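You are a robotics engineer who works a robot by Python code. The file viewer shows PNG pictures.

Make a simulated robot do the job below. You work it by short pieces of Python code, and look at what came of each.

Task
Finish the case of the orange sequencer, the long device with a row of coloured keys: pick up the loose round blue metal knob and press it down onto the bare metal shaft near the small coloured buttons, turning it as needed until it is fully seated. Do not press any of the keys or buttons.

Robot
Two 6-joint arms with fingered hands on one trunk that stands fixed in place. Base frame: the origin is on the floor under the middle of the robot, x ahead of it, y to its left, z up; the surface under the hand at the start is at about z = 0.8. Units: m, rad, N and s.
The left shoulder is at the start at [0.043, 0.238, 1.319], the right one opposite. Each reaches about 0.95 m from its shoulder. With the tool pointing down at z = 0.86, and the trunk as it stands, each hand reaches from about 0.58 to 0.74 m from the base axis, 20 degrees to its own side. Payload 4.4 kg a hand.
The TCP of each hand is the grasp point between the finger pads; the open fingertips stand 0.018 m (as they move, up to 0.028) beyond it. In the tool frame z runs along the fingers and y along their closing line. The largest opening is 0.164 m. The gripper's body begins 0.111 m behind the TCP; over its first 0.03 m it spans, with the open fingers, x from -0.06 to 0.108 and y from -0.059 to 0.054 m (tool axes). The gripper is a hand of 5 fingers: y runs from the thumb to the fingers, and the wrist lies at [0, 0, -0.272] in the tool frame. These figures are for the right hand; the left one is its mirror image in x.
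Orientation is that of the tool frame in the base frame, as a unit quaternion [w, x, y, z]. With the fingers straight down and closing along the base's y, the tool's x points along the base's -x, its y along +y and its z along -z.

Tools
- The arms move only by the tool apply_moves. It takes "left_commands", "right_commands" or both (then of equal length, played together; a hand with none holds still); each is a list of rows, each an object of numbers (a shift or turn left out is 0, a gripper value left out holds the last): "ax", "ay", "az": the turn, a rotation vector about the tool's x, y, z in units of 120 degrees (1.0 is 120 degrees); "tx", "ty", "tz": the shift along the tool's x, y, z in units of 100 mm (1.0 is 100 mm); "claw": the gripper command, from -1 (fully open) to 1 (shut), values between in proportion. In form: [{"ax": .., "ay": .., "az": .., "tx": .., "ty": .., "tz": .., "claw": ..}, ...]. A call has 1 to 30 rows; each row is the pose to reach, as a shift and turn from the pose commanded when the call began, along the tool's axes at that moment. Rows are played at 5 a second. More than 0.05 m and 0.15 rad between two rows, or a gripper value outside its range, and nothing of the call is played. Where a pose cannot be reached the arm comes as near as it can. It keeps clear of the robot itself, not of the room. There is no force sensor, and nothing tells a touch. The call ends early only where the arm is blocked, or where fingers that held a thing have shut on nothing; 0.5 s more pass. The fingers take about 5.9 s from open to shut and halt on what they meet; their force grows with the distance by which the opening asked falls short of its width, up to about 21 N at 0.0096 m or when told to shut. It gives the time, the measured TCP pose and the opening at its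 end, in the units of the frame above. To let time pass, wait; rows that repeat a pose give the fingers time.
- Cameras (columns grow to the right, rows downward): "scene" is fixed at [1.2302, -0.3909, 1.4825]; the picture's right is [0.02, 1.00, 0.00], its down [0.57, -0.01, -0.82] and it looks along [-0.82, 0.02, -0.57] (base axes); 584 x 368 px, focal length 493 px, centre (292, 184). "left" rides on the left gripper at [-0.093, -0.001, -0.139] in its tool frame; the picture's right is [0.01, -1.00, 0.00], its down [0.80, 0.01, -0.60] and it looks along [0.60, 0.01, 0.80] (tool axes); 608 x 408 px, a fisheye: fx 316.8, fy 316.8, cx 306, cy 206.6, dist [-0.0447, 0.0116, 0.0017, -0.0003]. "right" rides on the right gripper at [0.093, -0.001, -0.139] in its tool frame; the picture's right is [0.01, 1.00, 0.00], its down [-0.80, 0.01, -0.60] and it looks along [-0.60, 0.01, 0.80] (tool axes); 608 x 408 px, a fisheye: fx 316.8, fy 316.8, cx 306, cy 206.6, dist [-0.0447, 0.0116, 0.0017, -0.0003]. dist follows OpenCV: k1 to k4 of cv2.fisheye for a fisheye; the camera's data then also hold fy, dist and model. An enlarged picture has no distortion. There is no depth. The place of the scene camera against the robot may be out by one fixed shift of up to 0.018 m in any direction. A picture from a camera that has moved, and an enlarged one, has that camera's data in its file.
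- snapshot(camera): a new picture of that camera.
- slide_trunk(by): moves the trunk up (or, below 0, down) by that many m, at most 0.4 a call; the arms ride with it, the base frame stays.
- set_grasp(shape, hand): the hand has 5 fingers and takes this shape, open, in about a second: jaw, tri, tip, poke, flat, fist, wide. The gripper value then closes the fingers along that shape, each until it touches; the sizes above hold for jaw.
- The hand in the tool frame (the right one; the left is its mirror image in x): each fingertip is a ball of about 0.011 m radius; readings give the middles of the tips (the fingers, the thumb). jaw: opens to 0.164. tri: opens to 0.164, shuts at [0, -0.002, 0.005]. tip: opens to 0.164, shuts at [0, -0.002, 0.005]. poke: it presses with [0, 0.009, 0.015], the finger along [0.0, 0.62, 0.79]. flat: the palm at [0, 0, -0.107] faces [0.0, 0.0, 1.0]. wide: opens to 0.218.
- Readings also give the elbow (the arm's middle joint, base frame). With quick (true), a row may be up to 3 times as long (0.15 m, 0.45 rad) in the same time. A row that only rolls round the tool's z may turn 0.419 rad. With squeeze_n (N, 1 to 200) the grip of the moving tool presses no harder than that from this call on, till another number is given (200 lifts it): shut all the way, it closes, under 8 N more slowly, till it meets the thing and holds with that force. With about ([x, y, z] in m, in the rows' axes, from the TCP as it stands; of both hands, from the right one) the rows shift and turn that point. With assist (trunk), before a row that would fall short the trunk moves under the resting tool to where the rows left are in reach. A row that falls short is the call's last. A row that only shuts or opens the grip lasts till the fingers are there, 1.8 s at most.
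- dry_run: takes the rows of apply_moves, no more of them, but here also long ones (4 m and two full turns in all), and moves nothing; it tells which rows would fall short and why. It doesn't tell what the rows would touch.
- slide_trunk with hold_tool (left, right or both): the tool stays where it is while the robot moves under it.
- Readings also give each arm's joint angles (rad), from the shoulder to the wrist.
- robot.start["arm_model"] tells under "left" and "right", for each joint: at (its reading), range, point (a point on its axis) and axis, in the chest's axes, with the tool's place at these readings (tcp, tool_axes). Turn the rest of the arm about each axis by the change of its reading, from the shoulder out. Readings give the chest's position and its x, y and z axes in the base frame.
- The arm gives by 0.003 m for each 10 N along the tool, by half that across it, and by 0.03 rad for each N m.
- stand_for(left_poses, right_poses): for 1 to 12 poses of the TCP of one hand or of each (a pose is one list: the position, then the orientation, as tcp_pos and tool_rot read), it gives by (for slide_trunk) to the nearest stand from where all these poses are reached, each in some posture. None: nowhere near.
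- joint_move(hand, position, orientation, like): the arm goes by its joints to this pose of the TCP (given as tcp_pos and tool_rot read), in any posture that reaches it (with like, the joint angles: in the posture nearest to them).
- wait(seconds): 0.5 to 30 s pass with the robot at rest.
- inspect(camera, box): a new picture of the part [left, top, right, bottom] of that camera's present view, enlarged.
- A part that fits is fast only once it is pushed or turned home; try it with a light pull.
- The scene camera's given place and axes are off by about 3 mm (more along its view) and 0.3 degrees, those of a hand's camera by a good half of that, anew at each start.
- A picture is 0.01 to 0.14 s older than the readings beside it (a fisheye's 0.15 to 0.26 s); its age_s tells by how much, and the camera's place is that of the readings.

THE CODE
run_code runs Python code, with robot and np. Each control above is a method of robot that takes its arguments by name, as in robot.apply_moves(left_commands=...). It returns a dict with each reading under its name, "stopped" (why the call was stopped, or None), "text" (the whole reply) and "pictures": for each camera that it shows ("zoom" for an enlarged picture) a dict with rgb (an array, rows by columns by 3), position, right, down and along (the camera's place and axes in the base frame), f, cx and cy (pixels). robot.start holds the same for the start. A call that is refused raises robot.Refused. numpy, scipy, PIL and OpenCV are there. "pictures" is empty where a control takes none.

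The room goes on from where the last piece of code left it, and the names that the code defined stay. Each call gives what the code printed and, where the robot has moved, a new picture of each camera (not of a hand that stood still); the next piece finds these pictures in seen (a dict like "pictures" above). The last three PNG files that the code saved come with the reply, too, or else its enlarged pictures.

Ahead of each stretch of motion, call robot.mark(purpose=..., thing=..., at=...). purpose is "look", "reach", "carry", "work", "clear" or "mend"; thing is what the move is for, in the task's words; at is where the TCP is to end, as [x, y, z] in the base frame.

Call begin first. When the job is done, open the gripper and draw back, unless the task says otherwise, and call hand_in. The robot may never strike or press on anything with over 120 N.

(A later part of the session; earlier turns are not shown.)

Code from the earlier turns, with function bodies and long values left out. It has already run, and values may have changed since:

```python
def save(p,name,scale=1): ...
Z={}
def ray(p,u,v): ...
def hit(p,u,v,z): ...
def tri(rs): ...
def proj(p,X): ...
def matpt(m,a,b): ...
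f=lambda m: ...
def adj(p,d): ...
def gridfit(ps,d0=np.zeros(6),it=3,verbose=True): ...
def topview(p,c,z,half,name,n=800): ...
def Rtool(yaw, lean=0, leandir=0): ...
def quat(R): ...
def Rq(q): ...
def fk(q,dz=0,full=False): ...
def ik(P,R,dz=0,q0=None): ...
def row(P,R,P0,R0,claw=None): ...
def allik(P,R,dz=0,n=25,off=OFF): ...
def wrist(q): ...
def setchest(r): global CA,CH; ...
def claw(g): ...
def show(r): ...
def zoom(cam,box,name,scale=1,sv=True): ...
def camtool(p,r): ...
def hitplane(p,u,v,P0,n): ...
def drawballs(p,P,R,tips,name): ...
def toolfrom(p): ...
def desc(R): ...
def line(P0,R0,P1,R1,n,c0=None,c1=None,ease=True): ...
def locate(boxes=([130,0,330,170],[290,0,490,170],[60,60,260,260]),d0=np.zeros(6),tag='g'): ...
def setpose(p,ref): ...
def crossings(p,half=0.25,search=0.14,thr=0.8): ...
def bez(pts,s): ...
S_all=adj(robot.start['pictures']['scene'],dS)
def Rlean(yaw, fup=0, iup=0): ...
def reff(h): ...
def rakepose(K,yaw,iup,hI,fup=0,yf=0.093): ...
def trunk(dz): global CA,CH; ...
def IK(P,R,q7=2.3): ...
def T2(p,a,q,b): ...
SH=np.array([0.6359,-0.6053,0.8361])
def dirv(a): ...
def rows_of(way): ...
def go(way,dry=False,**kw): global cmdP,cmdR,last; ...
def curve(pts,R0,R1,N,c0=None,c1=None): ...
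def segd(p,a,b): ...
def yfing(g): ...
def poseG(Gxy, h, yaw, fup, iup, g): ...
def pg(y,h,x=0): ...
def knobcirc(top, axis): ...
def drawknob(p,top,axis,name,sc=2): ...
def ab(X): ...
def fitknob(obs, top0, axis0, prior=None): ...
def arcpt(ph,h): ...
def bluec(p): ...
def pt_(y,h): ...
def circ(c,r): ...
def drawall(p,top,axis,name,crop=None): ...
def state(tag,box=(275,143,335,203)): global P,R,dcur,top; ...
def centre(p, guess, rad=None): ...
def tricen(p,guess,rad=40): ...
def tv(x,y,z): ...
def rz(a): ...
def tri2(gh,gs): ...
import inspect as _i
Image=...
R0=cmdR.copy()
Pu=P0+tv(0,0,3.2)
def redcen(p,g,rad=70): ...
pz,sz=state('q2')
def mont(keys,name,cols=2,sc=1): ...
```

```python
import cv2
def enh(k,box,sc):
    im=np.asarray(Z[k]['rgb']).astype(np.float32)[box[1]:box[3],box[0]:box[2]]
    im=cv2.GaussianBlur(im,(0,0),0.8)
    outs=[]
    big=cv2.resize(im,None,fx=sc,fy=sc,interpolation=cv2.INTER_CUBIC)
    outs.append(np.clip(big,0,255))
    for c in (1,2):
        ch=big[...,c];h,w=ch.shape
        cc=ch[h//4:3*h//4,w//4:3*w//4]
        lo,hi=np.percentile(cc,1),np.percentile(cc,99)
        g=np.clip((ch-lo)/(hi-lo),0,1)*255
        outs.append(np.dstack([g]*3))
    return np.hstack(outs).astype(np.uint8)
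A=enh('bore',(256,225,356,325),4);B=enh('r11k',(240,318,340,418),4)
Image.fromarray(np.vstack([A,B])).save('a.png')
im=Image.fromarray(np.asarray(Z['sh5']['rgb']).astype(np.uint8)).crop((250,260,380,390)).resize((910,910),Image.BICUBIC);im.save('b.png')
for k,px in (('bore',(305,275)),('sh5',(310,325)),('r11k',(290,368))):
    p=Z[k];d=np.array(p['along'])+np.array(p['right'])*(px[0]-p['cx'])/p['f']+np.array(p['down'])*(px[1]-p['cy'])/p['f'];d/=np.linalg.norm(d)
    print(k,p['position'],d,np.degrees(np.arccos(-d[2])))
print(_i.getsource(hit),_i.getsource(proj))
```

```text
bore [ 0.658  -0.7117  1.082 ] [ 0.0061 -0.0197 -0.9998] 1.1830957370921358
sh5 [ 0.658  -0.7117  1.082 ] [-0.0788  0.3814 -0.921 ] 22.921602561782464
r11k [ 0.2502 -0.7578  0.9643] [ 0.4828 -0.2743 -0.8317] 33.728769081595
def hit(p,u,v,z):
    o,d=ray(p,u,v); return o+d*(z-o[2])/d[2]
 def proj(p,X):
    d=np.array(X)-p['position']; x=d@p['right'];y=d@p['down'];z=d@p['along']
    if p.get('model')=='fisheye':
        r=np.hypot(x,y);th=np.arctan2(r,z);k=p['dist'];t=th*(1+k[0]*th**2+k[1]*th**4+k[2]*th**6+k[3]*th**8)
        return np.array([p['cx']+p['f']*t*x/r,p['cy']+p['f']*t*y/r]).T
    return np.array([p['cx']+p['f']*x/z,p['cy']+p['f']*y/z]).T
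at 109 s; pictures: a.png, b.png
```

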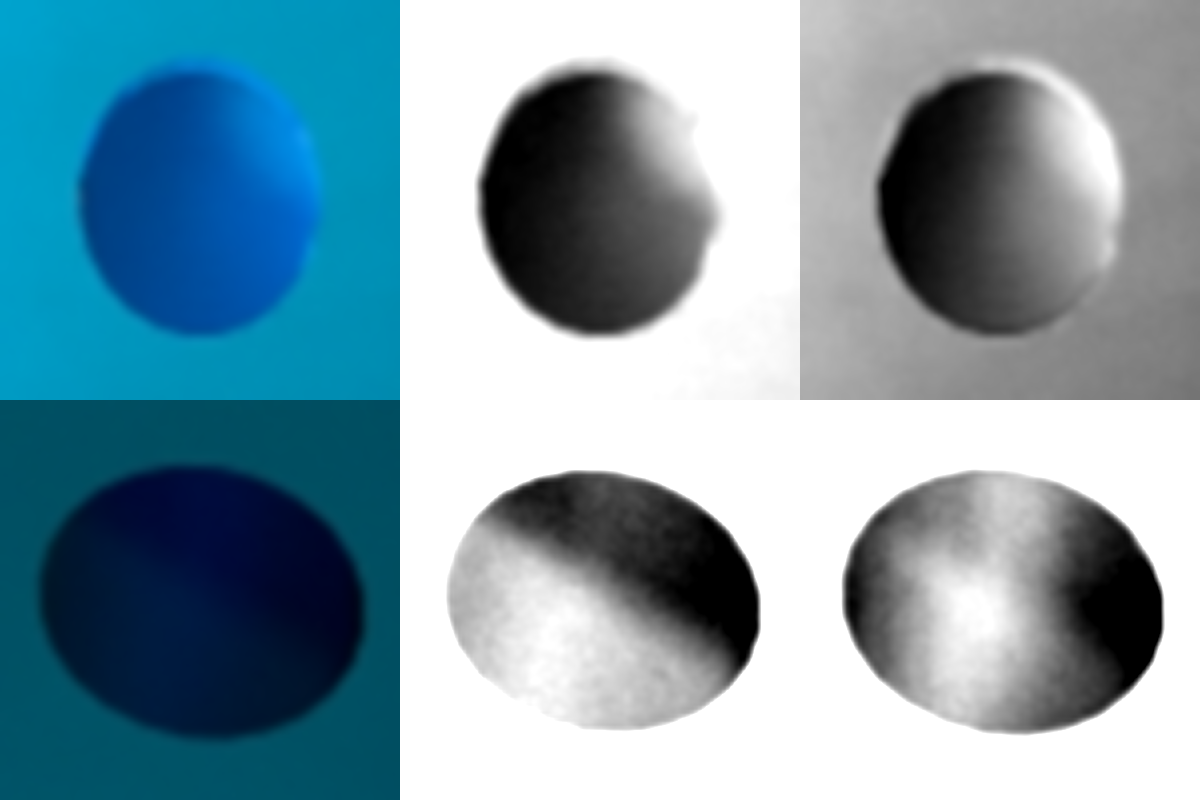

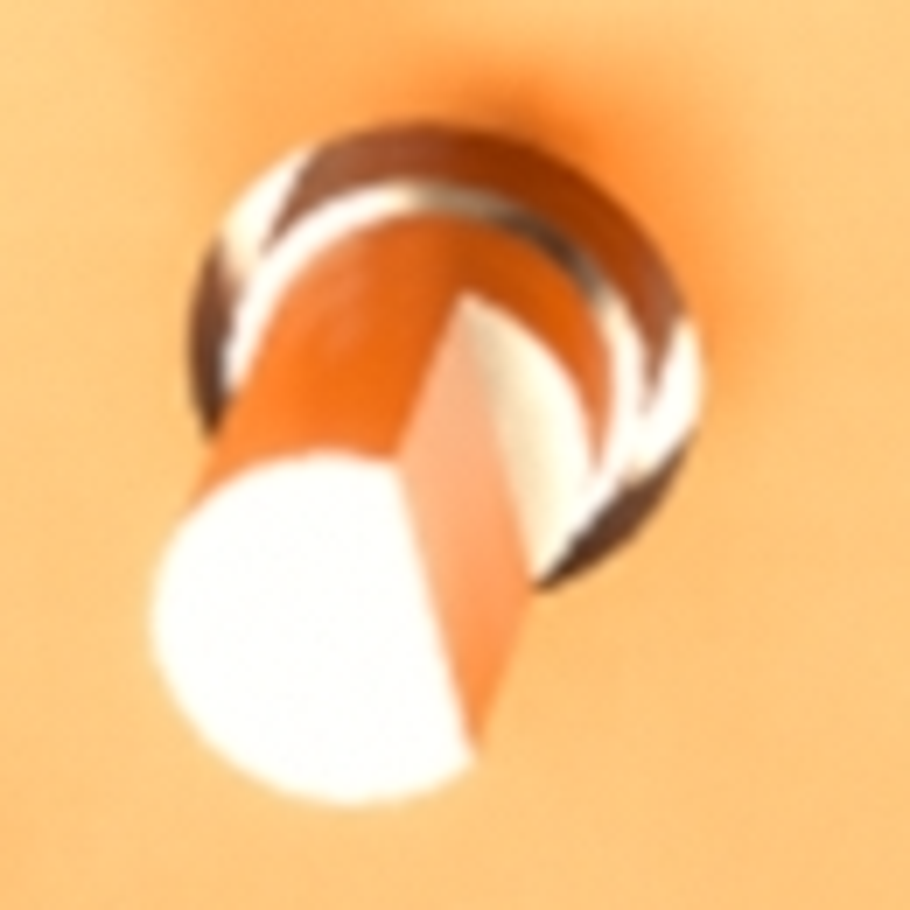

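```python
r=go([(Pu+tv(0,1.7,-8.3),R0,1.0),(Pu+tv(0,2.3,-10.5),R0,1.0)],squeeze_n=20)
pz,sz=state('q3')
print('red q3',redcen(Z['sq3'],(946,636)))
th,ts=tri2((686,912),(527,278))
save(pz,'a.png');save(sz,'b.png',2)
```

```text
t 109.6 stopped None 
 P [0.6361, -0.6067, 0.8489] cmd [ 0.6364 -0.6057  0.8386] 
 rot err deg [-0.02  0.03  0.3 ] gap 0.0122 
 tips [[0.0422, 0.0134, 0.0061], [0.0148, 0.0135, 0.0059], [-0.0144, 0.0136, 0.0063], [-0.0428, 0.0122, 0.0057], [0.0002, -0.02, 0.0025]] 
 q [1.189, 0.899, 0.0, 0.52, -2.615, 1.82, -2.548] chest [0.0292, -0.0019, 1.0983]
["right joints allow a turn about the tool's z of: [5.585, -0.349]"]
n [43, 30, 17, 72] rms 0.311 d mm/mrad [-0.37  2.74 -0.96  0.13  2.82  0.51]
tool [ 0.6355 -0.6042  0.8467] yaw 300.84 fingers-up 0.24 index-up 0.05 | nominal [ 0.6362 -0.6069  0.8474]
bottom-shaft mm [-0.5   0.82 -7.85] tool xy [-0.01 -0.96] lag mm [-0.94  1.44  8.03]
red q3 (array([935.6909, 640.4075]), np.int64(2032))
tri [682.6133 919.134 ] [506.07   296.4719] [ 0.6308 -0.6104  0.8408] 0.17
at 110 s; pictures: scene, a.png, b.png
```

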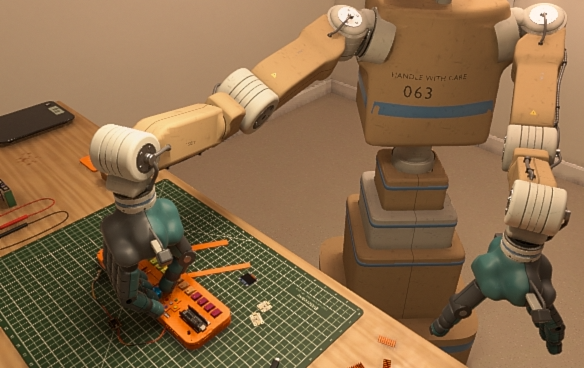

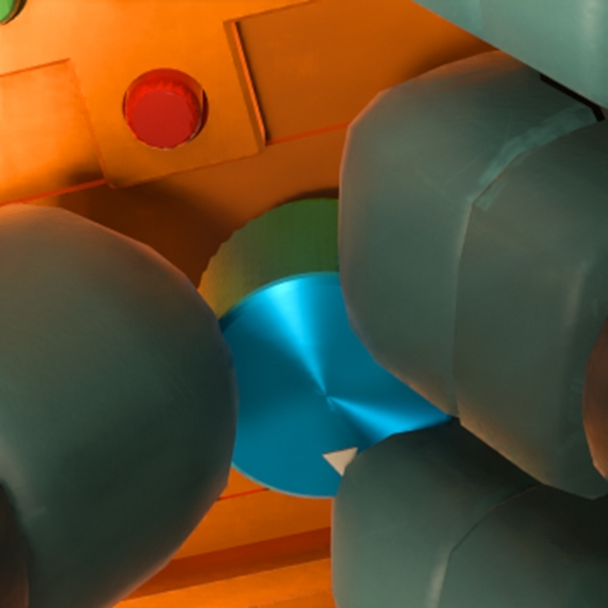

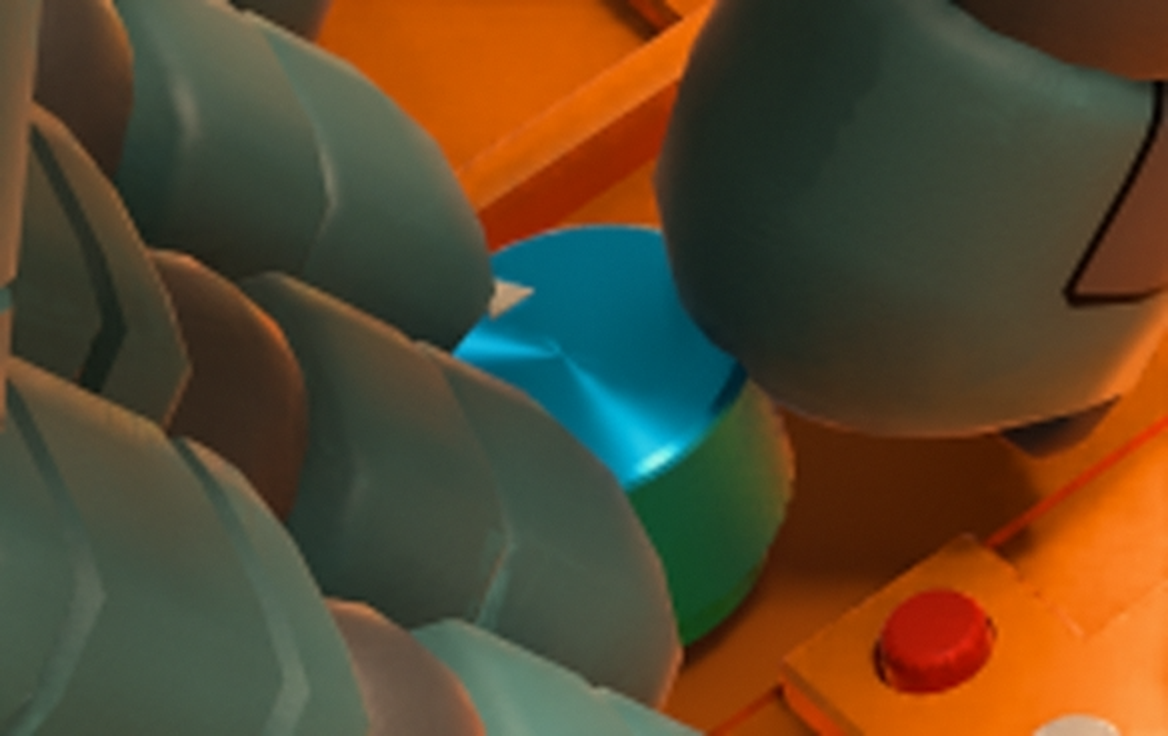

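```python
Pp=Pu+tv(0,0,2.2)
robot.mark(purpose='work',thing='blue knob',at=[float(v) for v in Pp+np.array([0,0,0.0025])])
r=go([(Pu+tv(0,0.9,-6),R0,1.0),(Pu+tv(0,0.1,-1.5),R0,1.0),(Pu+tv(0,0,0.8),R0,1.0),(Pp,R0,1.0)],squeeze_n=14)
pz,sz=state('q4')
print('red q4',redcen(Z['sq4'],(946,632)))
save(pz,'a.png');save(sz,'b.png',2)
```

```text
t 110.7 stopped None 
 P [0.635, -0.6058, 0.8525] cmd [ 0.6353 -0.6037  0.8513] 
 rot err deg [0.14 0.31 0.3 ] gap 0.0118 
 tips [[0.0422, 0.0134, 0.0061], [0.0148, 0.0135, 0.0059], [-0.0144, 0.0136, 0.0063], [-0.0428, 0.0122, 0.0057], [0.0001, -0.0213, 0.0025]] 
 q [1.169, 0.904, 0.0, 0.574, -2.599, 1.855, -2.527] chest [0.0306, -0.0042, 1.0985]
["right joints allow a turn about the tool's z of: [5.411, -0.349]"]
n [46, 31, 17, 73] rms 0.434 d mm/mrad [ 0.73  1.16 -3.22 -0.28  1.97  1.52]
tool [ 0.6355 -0.6039  0.8484] yaw 300.81 fingers-up 0.00 index-up -0.20 | nominal [ 0.6349 -0.6049  0.8515]
bottom-shaft mm [-0.53  1.17 -6.12] tool xy [ 0.14 -1.28] lag mm [ 0.2  -0.2  -2.94]
red q4 (array([954.9805, 615.7737]), np.int64(1997))
at 111 s; pictures: scene, right, a.png, b.png
```

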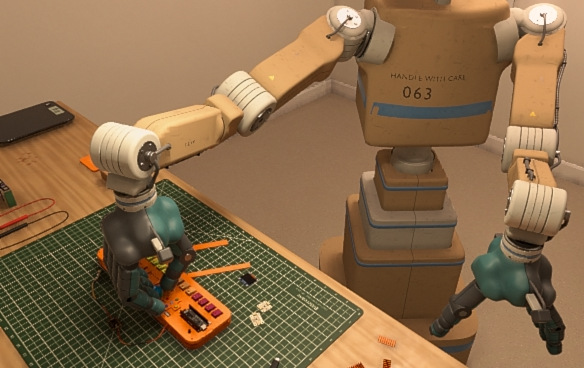

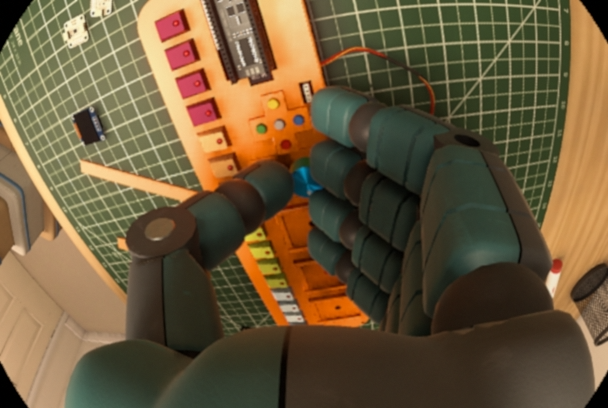

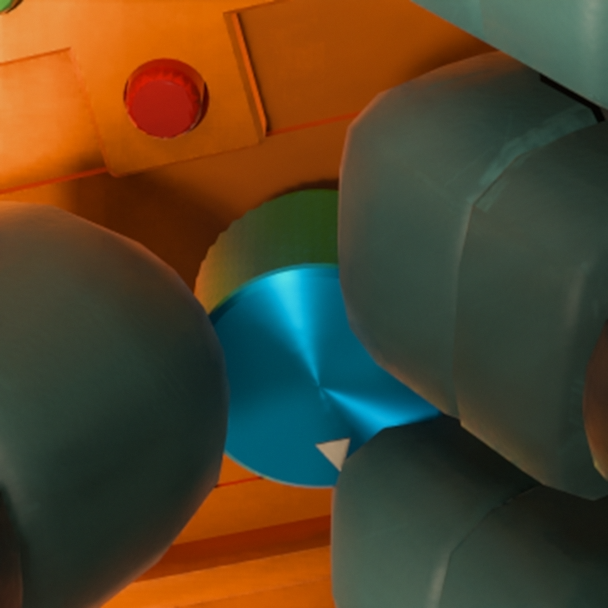

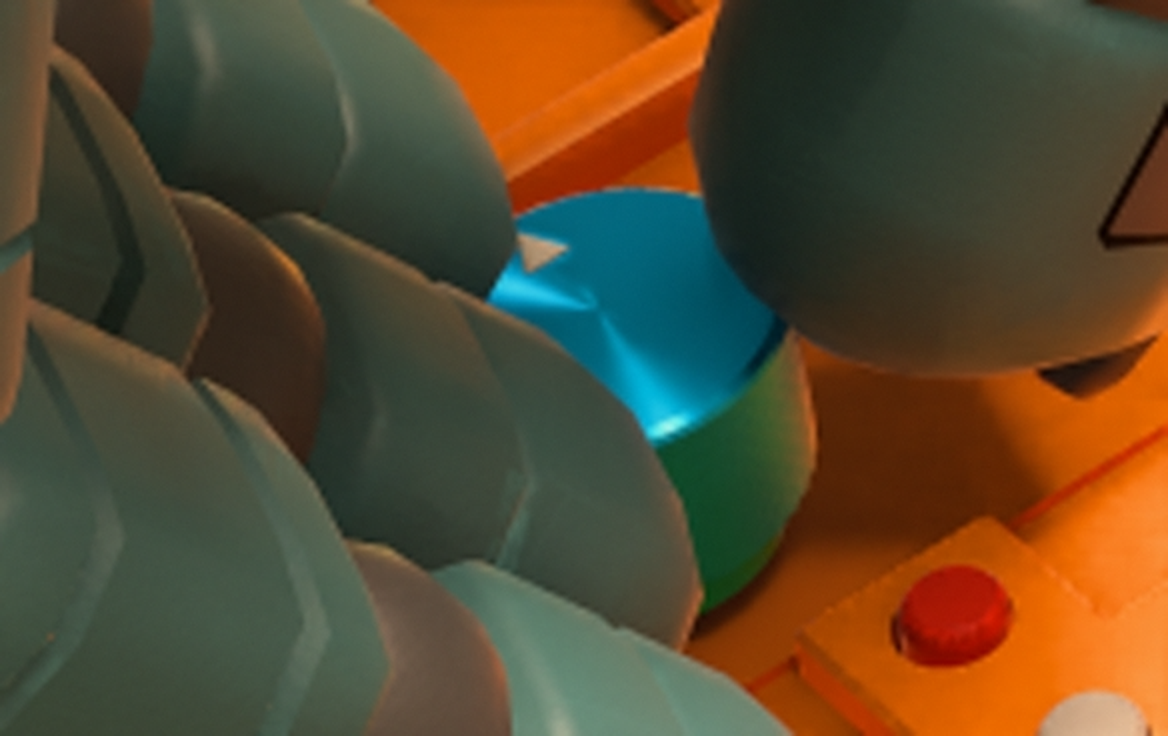

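```python
Pd=Pu+tv(0,0,-0.8)
Pe=Pu+np.array([-0.05,0.03,0.15])
pts=[Pu+[0,0,0.008],Pu+[0,0,0.022],Pu+[0,0,0.042],Pu+[-0.004,0.002,0.066],Pu+[-0.013,0.008,0.092],Pu+[-0.025,0.015,0.116],Pu+[-0.037,0.022,0.134],Pu+[-0.046,0.028,0.145],Pe]
cl=[claw(0.022),claw(0.024),claw(0.035)]+[-1.0]*6
way=[(Pd,R0,1.0),(Pd,R0,claw(0.022))]+[(np.array(p),R0,c) for p,c in zip(pts,cl)]
print(go(way,dry=True))
robot.mark(purpose='clear',thing='blue knob',at=[float(v) for v in Pe])
r=go(way[:2])
pz,sz=state('q5')
print('red q5',redcen(Z['sq5'],(946,632)))
save(pz,'a.png');save(sz,'b.png',2)
```

```text
right hand would fall short: row 8, 9, 10, 11 (row 8: joint 5 at its end (1 is at the shoulder); short by 0.024 m and 0.0 rad; the last pose is in reach with the trunk moved by 0.15 m; with assist the robot looks for a place from which the rows are in reach)
False
t 112.3 stopped None 
 P [0.6347, -0.6048, 0.8492] cmd [ 0.6353 -0.6037  0.8483] 
 rot err deg [0.14 0.31 0.19] gap 0.0214 
 tips [[0.0435, 0.0211, 0.0059], [0.0135, 0.0222, 0.0056], [-0.0144, 0.022, 0.0057], [-0.0433, 0.0224, 0.0059], [0.0002, -0.0253, 0.0036]] 
 q [1.168, 0.902, 0.0, 0.572, -2.599, 1.852, -2.525] chest [0.0304, -0.0041, 1.0986]
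["right joints allow a turn about the tool's z of: [5.411, -0.349]"]
n [46, 31, 16, 72] rms 0.311 d mm/mrad [ 1.11  1.19 -1.19 -0.04  0.22  0.85]
tool [ 0.635  -0.603   0.8481] yaw 300.83 fingers-up 0.08 index-up -0.15 | nominal [ 0.6339 -0.6041  0.8492]
bottom-shaft mm [-0.95  2.05 -6.46] tool xy [ 0.24 -2.25] lag mm [-0.22  0.68 -0.28]
red q5 (array([957.5602, 637.7387]), np.int64(2028))
at 112 s; pictures: scene, right, a.png, b.png
```

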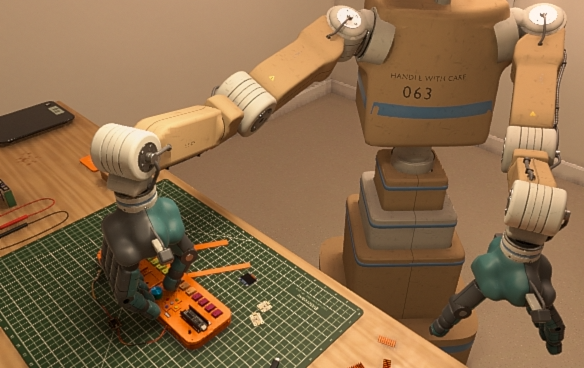

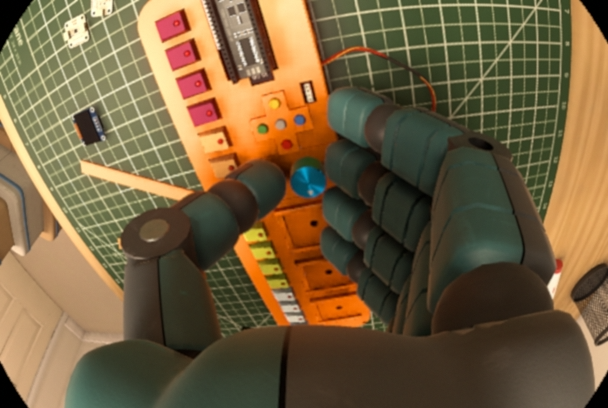

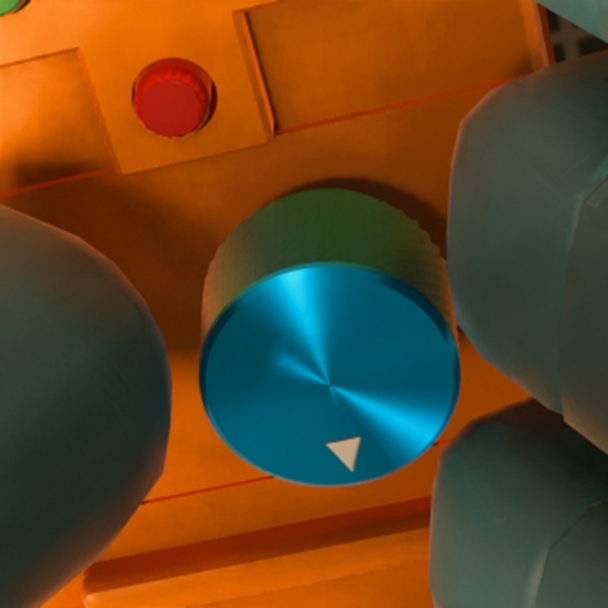

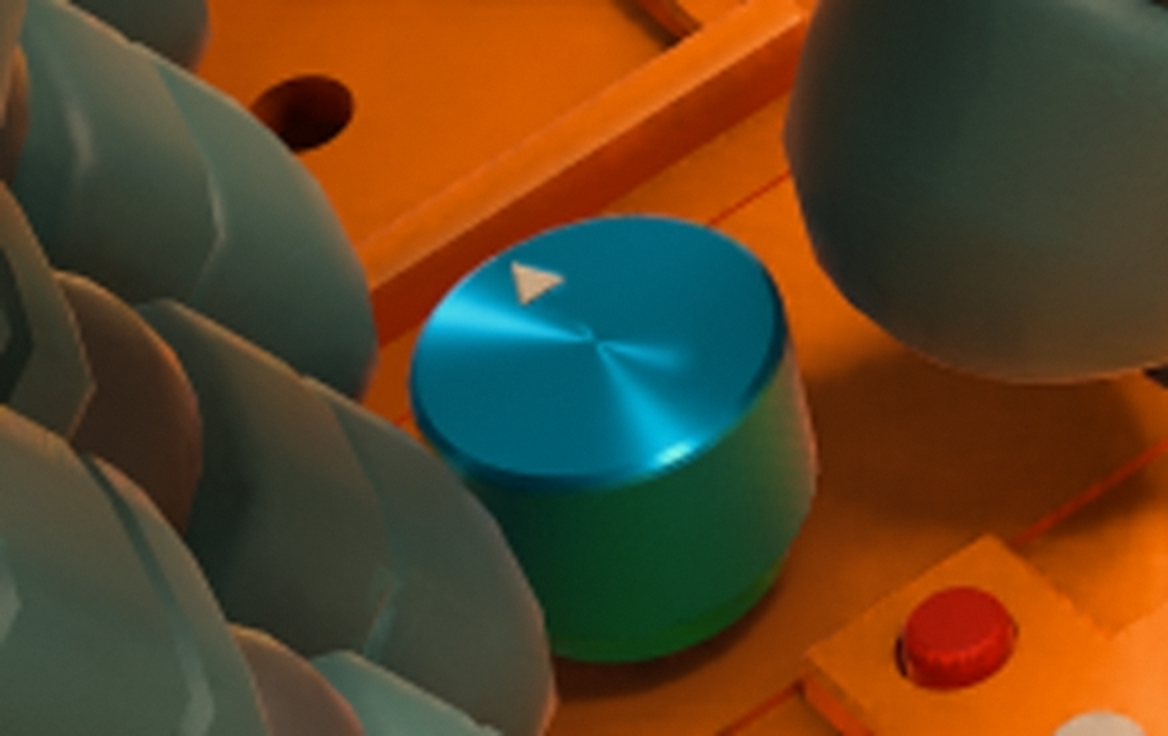

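```python
from scipy.spatial.transform import Rotation as Rot
def mk(dxy,H,dyaw,lean):
    zs=np.array([0.008,0.022,0.042,0.064,0.086,0.106,0.122,0.134,0.14])*1.0
    zs[3:]=0.042+(zs[3:]-0.042)*(H-0.042)/(0.14-0.042)
    s=np.array([0,0,0.02,0.12,0.3,0.52,0.74,0.91,1.0])
    cl=[claw(0.023),claw(0.025),claw(0.035)]+[-1.0]*6
    out=np.array([0.85,-0.52,0]);ax=np.cross([0,0,-1],out)
    return [(Pd+np.r_[np.array(dxy)*t,z],Rot.from_rotvec(ax*np.radians(lean*t)).as_matrix()@rz(dyaw*t)@R0,c) for z,t,c in zip(zs,s,cl)]
for a in [((0,0),0.12,0,0),((-0.05,0.03),0.14,0,12),((-0.05,0.03),0.14,-15,18),((-0.03,0.02),0.13,0,8)]:
    print(a);go(mk(*a),dry=True)
```

```text
((0, 0), 0.12, 0, 0)
right hand would fall short: row 8, 9 (row 8: joint 4 at its end (1 is at the shoulder); short by 0.007 m and 0.0 rad; the last pose is in reach with the trunk moved by 0.05 m; with assist the robot looks for a place from which the rows are in reach)
((-0.05, 0.03), 0.14, 0, 12)
right hand would fall short: row 6, 7, 8, 9 (row 6: joint 5 at its end (1 is at the shoulder); short by 0.024 m and 0.052 rad; the last pose is in reach with the trunk moved by 0.05 m; with assist the robot looks for a place from which the rows are in reach)
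((-0.05, 0.03), 0.14, -15, 18)
right hand would fall short: row 6, 7, 8 (row 6: joint 5 at its end (1 is at the shoulder); short by 0.021 m and 0.07 rad; another posture of the arm reaches the last pose; with assist the robot looks for a place from which the rows are in reach)
((-0.03, 0.02), 0.13, 0, 8)
right hand would fall short: row 6, 7, 8, 9 (row 6: joint 5 at its end (1 is at the shoulder); short by 0.009 m and 0.017 rad; the last pose is in reach with the trunk moved by 0.05 m; with assist the robot looks for a place from which the rows are in reach)
at 112 s; pictures: scene
```

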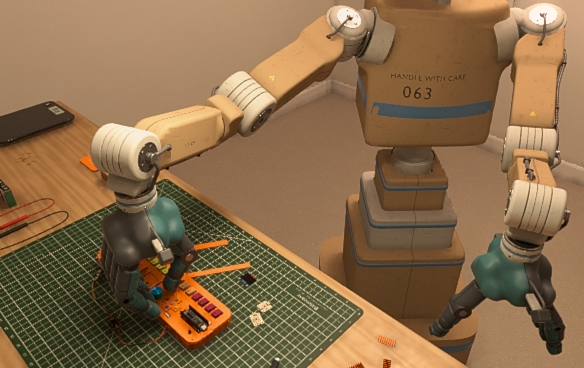

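```python
zs=[0.008,0.022,0.04,0.058,0.074,0.085,0.09]
cl=[claw(0.023),claw(0.025),claw(0.035)]+[-1.0]*4
way=[(Pd+np.array([0,0,z]),R0,c) for z,c in zip(zs,cl)]
if go(way,dry=True):
    robot.mark(purpose='clear',thing='blue knob',at=[float(v) for v in Pd+np.array([0,0,0.19])])
    r=go(way,squeeze_n=200)
    if r['stopped'] is None:
        r=robot.slide_trunk(by=0.10);print(r['text'])
c=proj(S_all,SH)
p=zoom('scene',[c[0]-16,c[1]-12,c[0]+16,c[1]+8],'sq6',1,False);save(p,'a.png',2)
print(redcen(p,(957,637)))
p=zoom('scene',[c[0]-80,c[1]-55,c[0]+110,c[1]+65],'sq6w',1,False);save(p,'b.png',2)
p=zoom('right',[150,0,430,280],'rq6',1,False);save(p,'c.png',2)
```

```text
every row is in reach
t 114.2 stopped None 
 P [0.6353, -0.6048, 0.9402] cmd [ 0.6353 -0.6037  0.9383] 
 rot err deg [0.14 0.31 0.19] gap 0.1327 
 tips [[0.0432, 0.0769, 0.0058], [0.0133, 0.0771, 0.0075], [-0.0142, 0.0769, 0.0072], [-0.0434, 0.0765, 0.0073], [-0.0005, -0.0783, 0.004]] 
 q [1.381, 0.934, 0.0, 0.445, -2.709, 1.934, -2.585] chest [0.0305, -0.0041, 1.0985]
["right joints allow a turn about the tool's z of: [5.585, -0.349]"]
time: 116.1
left_tcp_pos: [0.6602, -0.0084, 0.8614]
left_tool_rot: [0.0, -0.001, 1.0, 0.002]
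left_finger_gap: 0.1639
left_shape: jaw
left_fingertips: [[-0.0432, 0.0924, 0.0067], [-0.015, 0.0928, 0.0057], [0.014, 0.0929, 0.0062], [0.0429, 0.0931, 0.0059], [0.0001, -0.0971, 0.0038]]
left_joint angles: [1.206, -0.12, 0.0, 0.773, 0.119, -1.854, 2.007]
left_elbow: [0.3547, 0.1266, 1.0762]
right_tcp_pos: [0.6327, -0.6046, 1.0603]
right_tool_rot: [0.001, 0.964, 0.266, 0.014]
right_finger_gap: 0.1631
right_shape: tri
right_fingertips: [[0.0434, 0.0937, 0.0055], [0.0139, 0.0926, 0.0063], [-0.0138, 0.0931, 0.0061], [-0.0436, 0.0932, 0.0058], [0.0001, -0.0958, 0.0034]]
right_joint angles: [1.461, 0.916, 0.0, 0.279, -2.777, 1.864, -2.628]
right_elbow: [0.3429, -0.431, 1.2621]
trunk travel left (down, up): [-0.452, 0.29]
chest position: [0.0188, -0.0046, 1.1992]
chest axes: [[0.9991, 0.0001, -0.0427], [0.0, 1.0, 0.0038], [0.0427, -0.0038, 0.9991]]
(array([956.1656, 638.9792]), np.int64(1969))
at 116 s; pictures: scene, right, left, a.png, b.png, c.png
```

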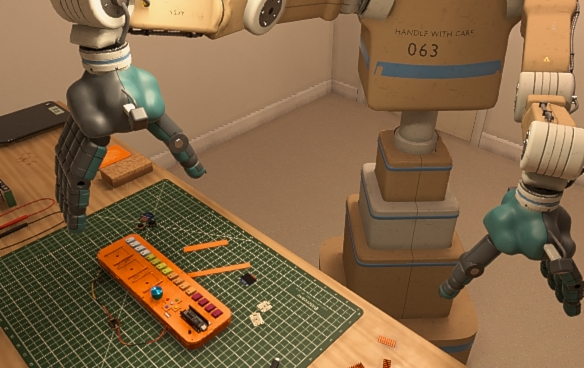

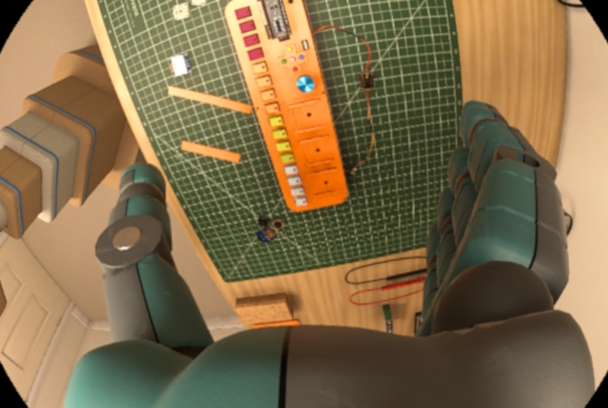

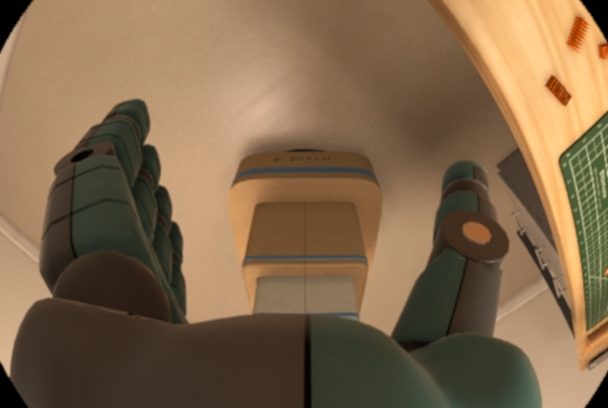

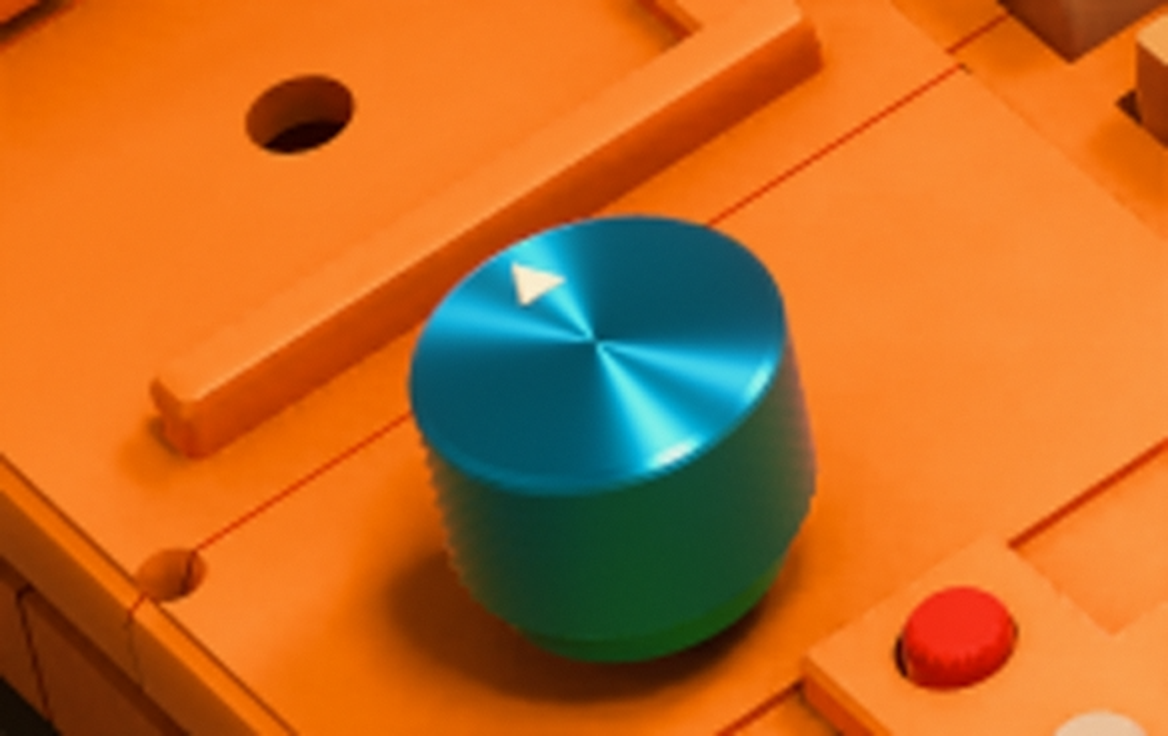

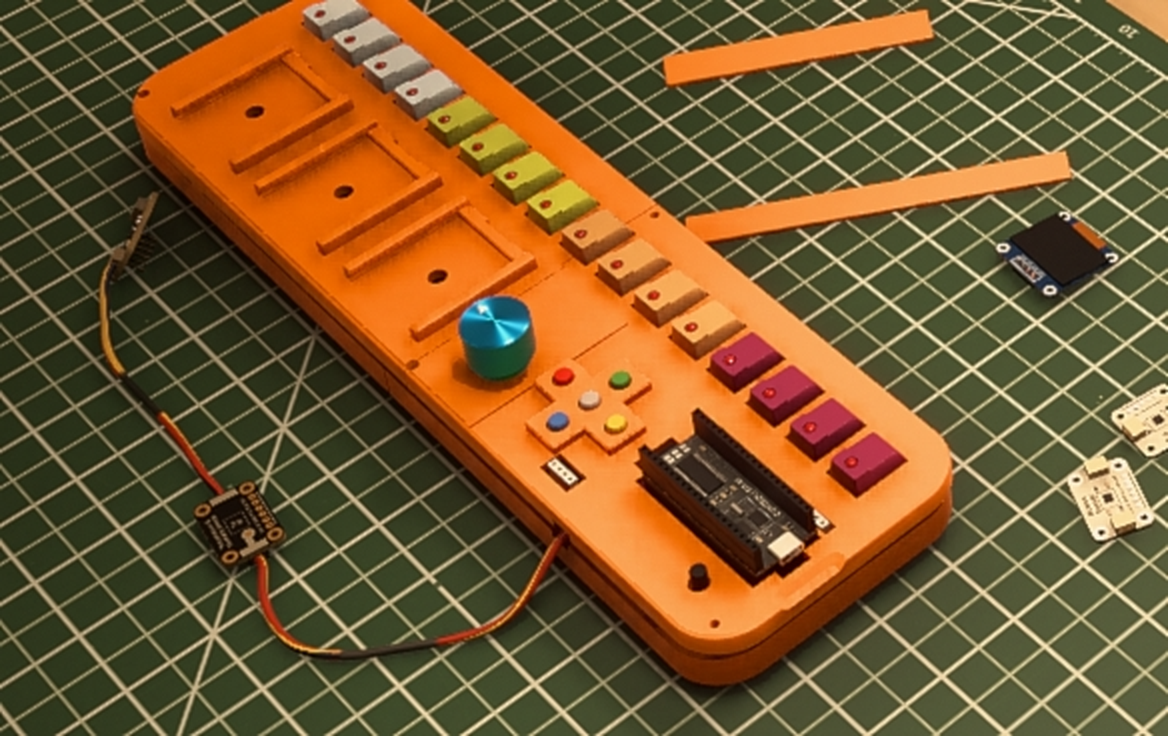

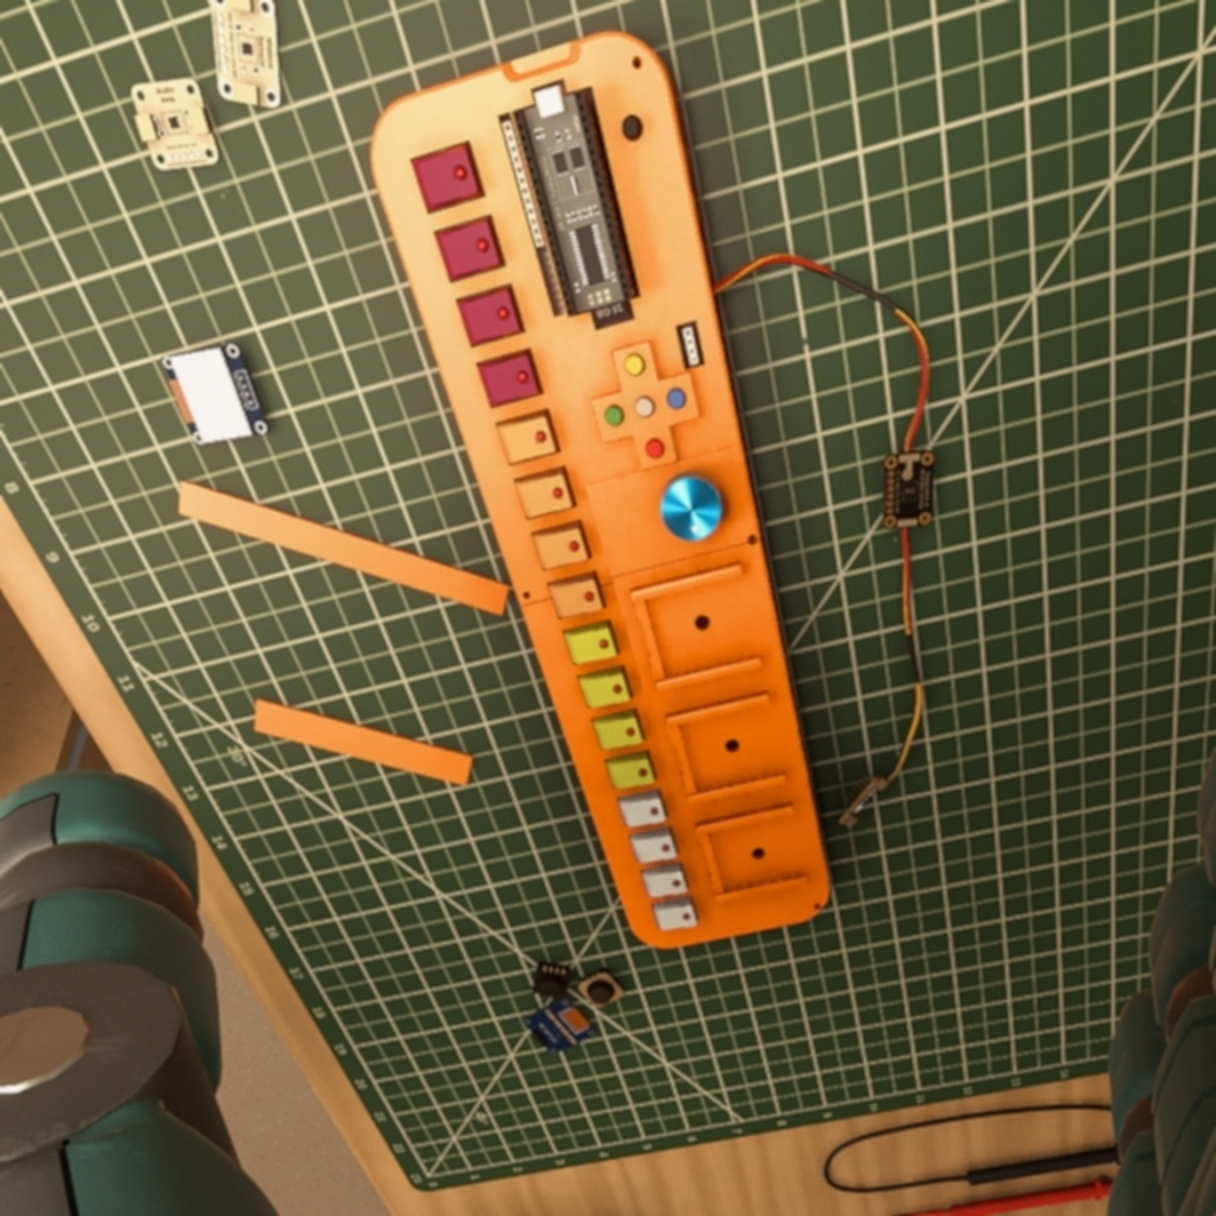

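```python
a=np.asarray(robot.start['pictures']['scene']['rgb']).astype(np.uint8)
b=np.asarray(robot.snapshot(camera='scene')['pictures']['scene']['rgb']).astype(np.uint8)
d=np.clip(np.abs(cv2.GaussianBlur(a,(0,0),0.7).astype(int)-cv2.GaussianBlur(b,(0,0),0.7).astype(int))*3,0,255).astype(np.uint8)
M=np.vstack([x[90:,:450] for x in (a,b,d)])
Image.fromarray(M).resize((900,M.shape[0]*2),Image.LANCZOS).save('a.png')
```

```text
at 116 s; pictures: a.png
```

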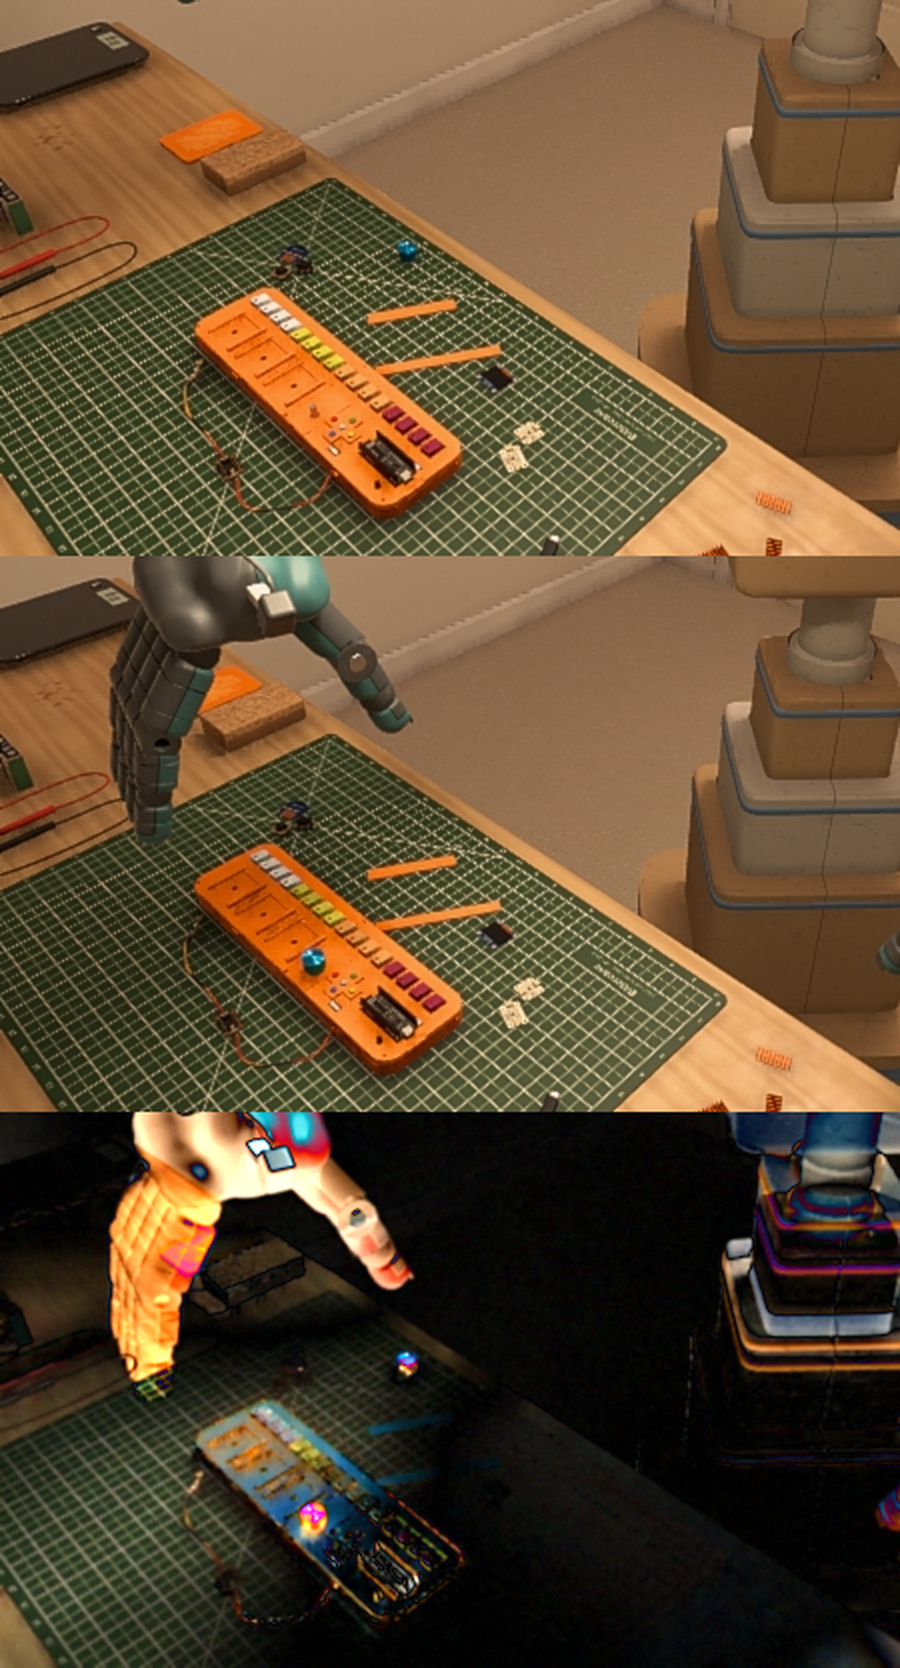

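Request:
hand_in()

```text
Handed in.
```

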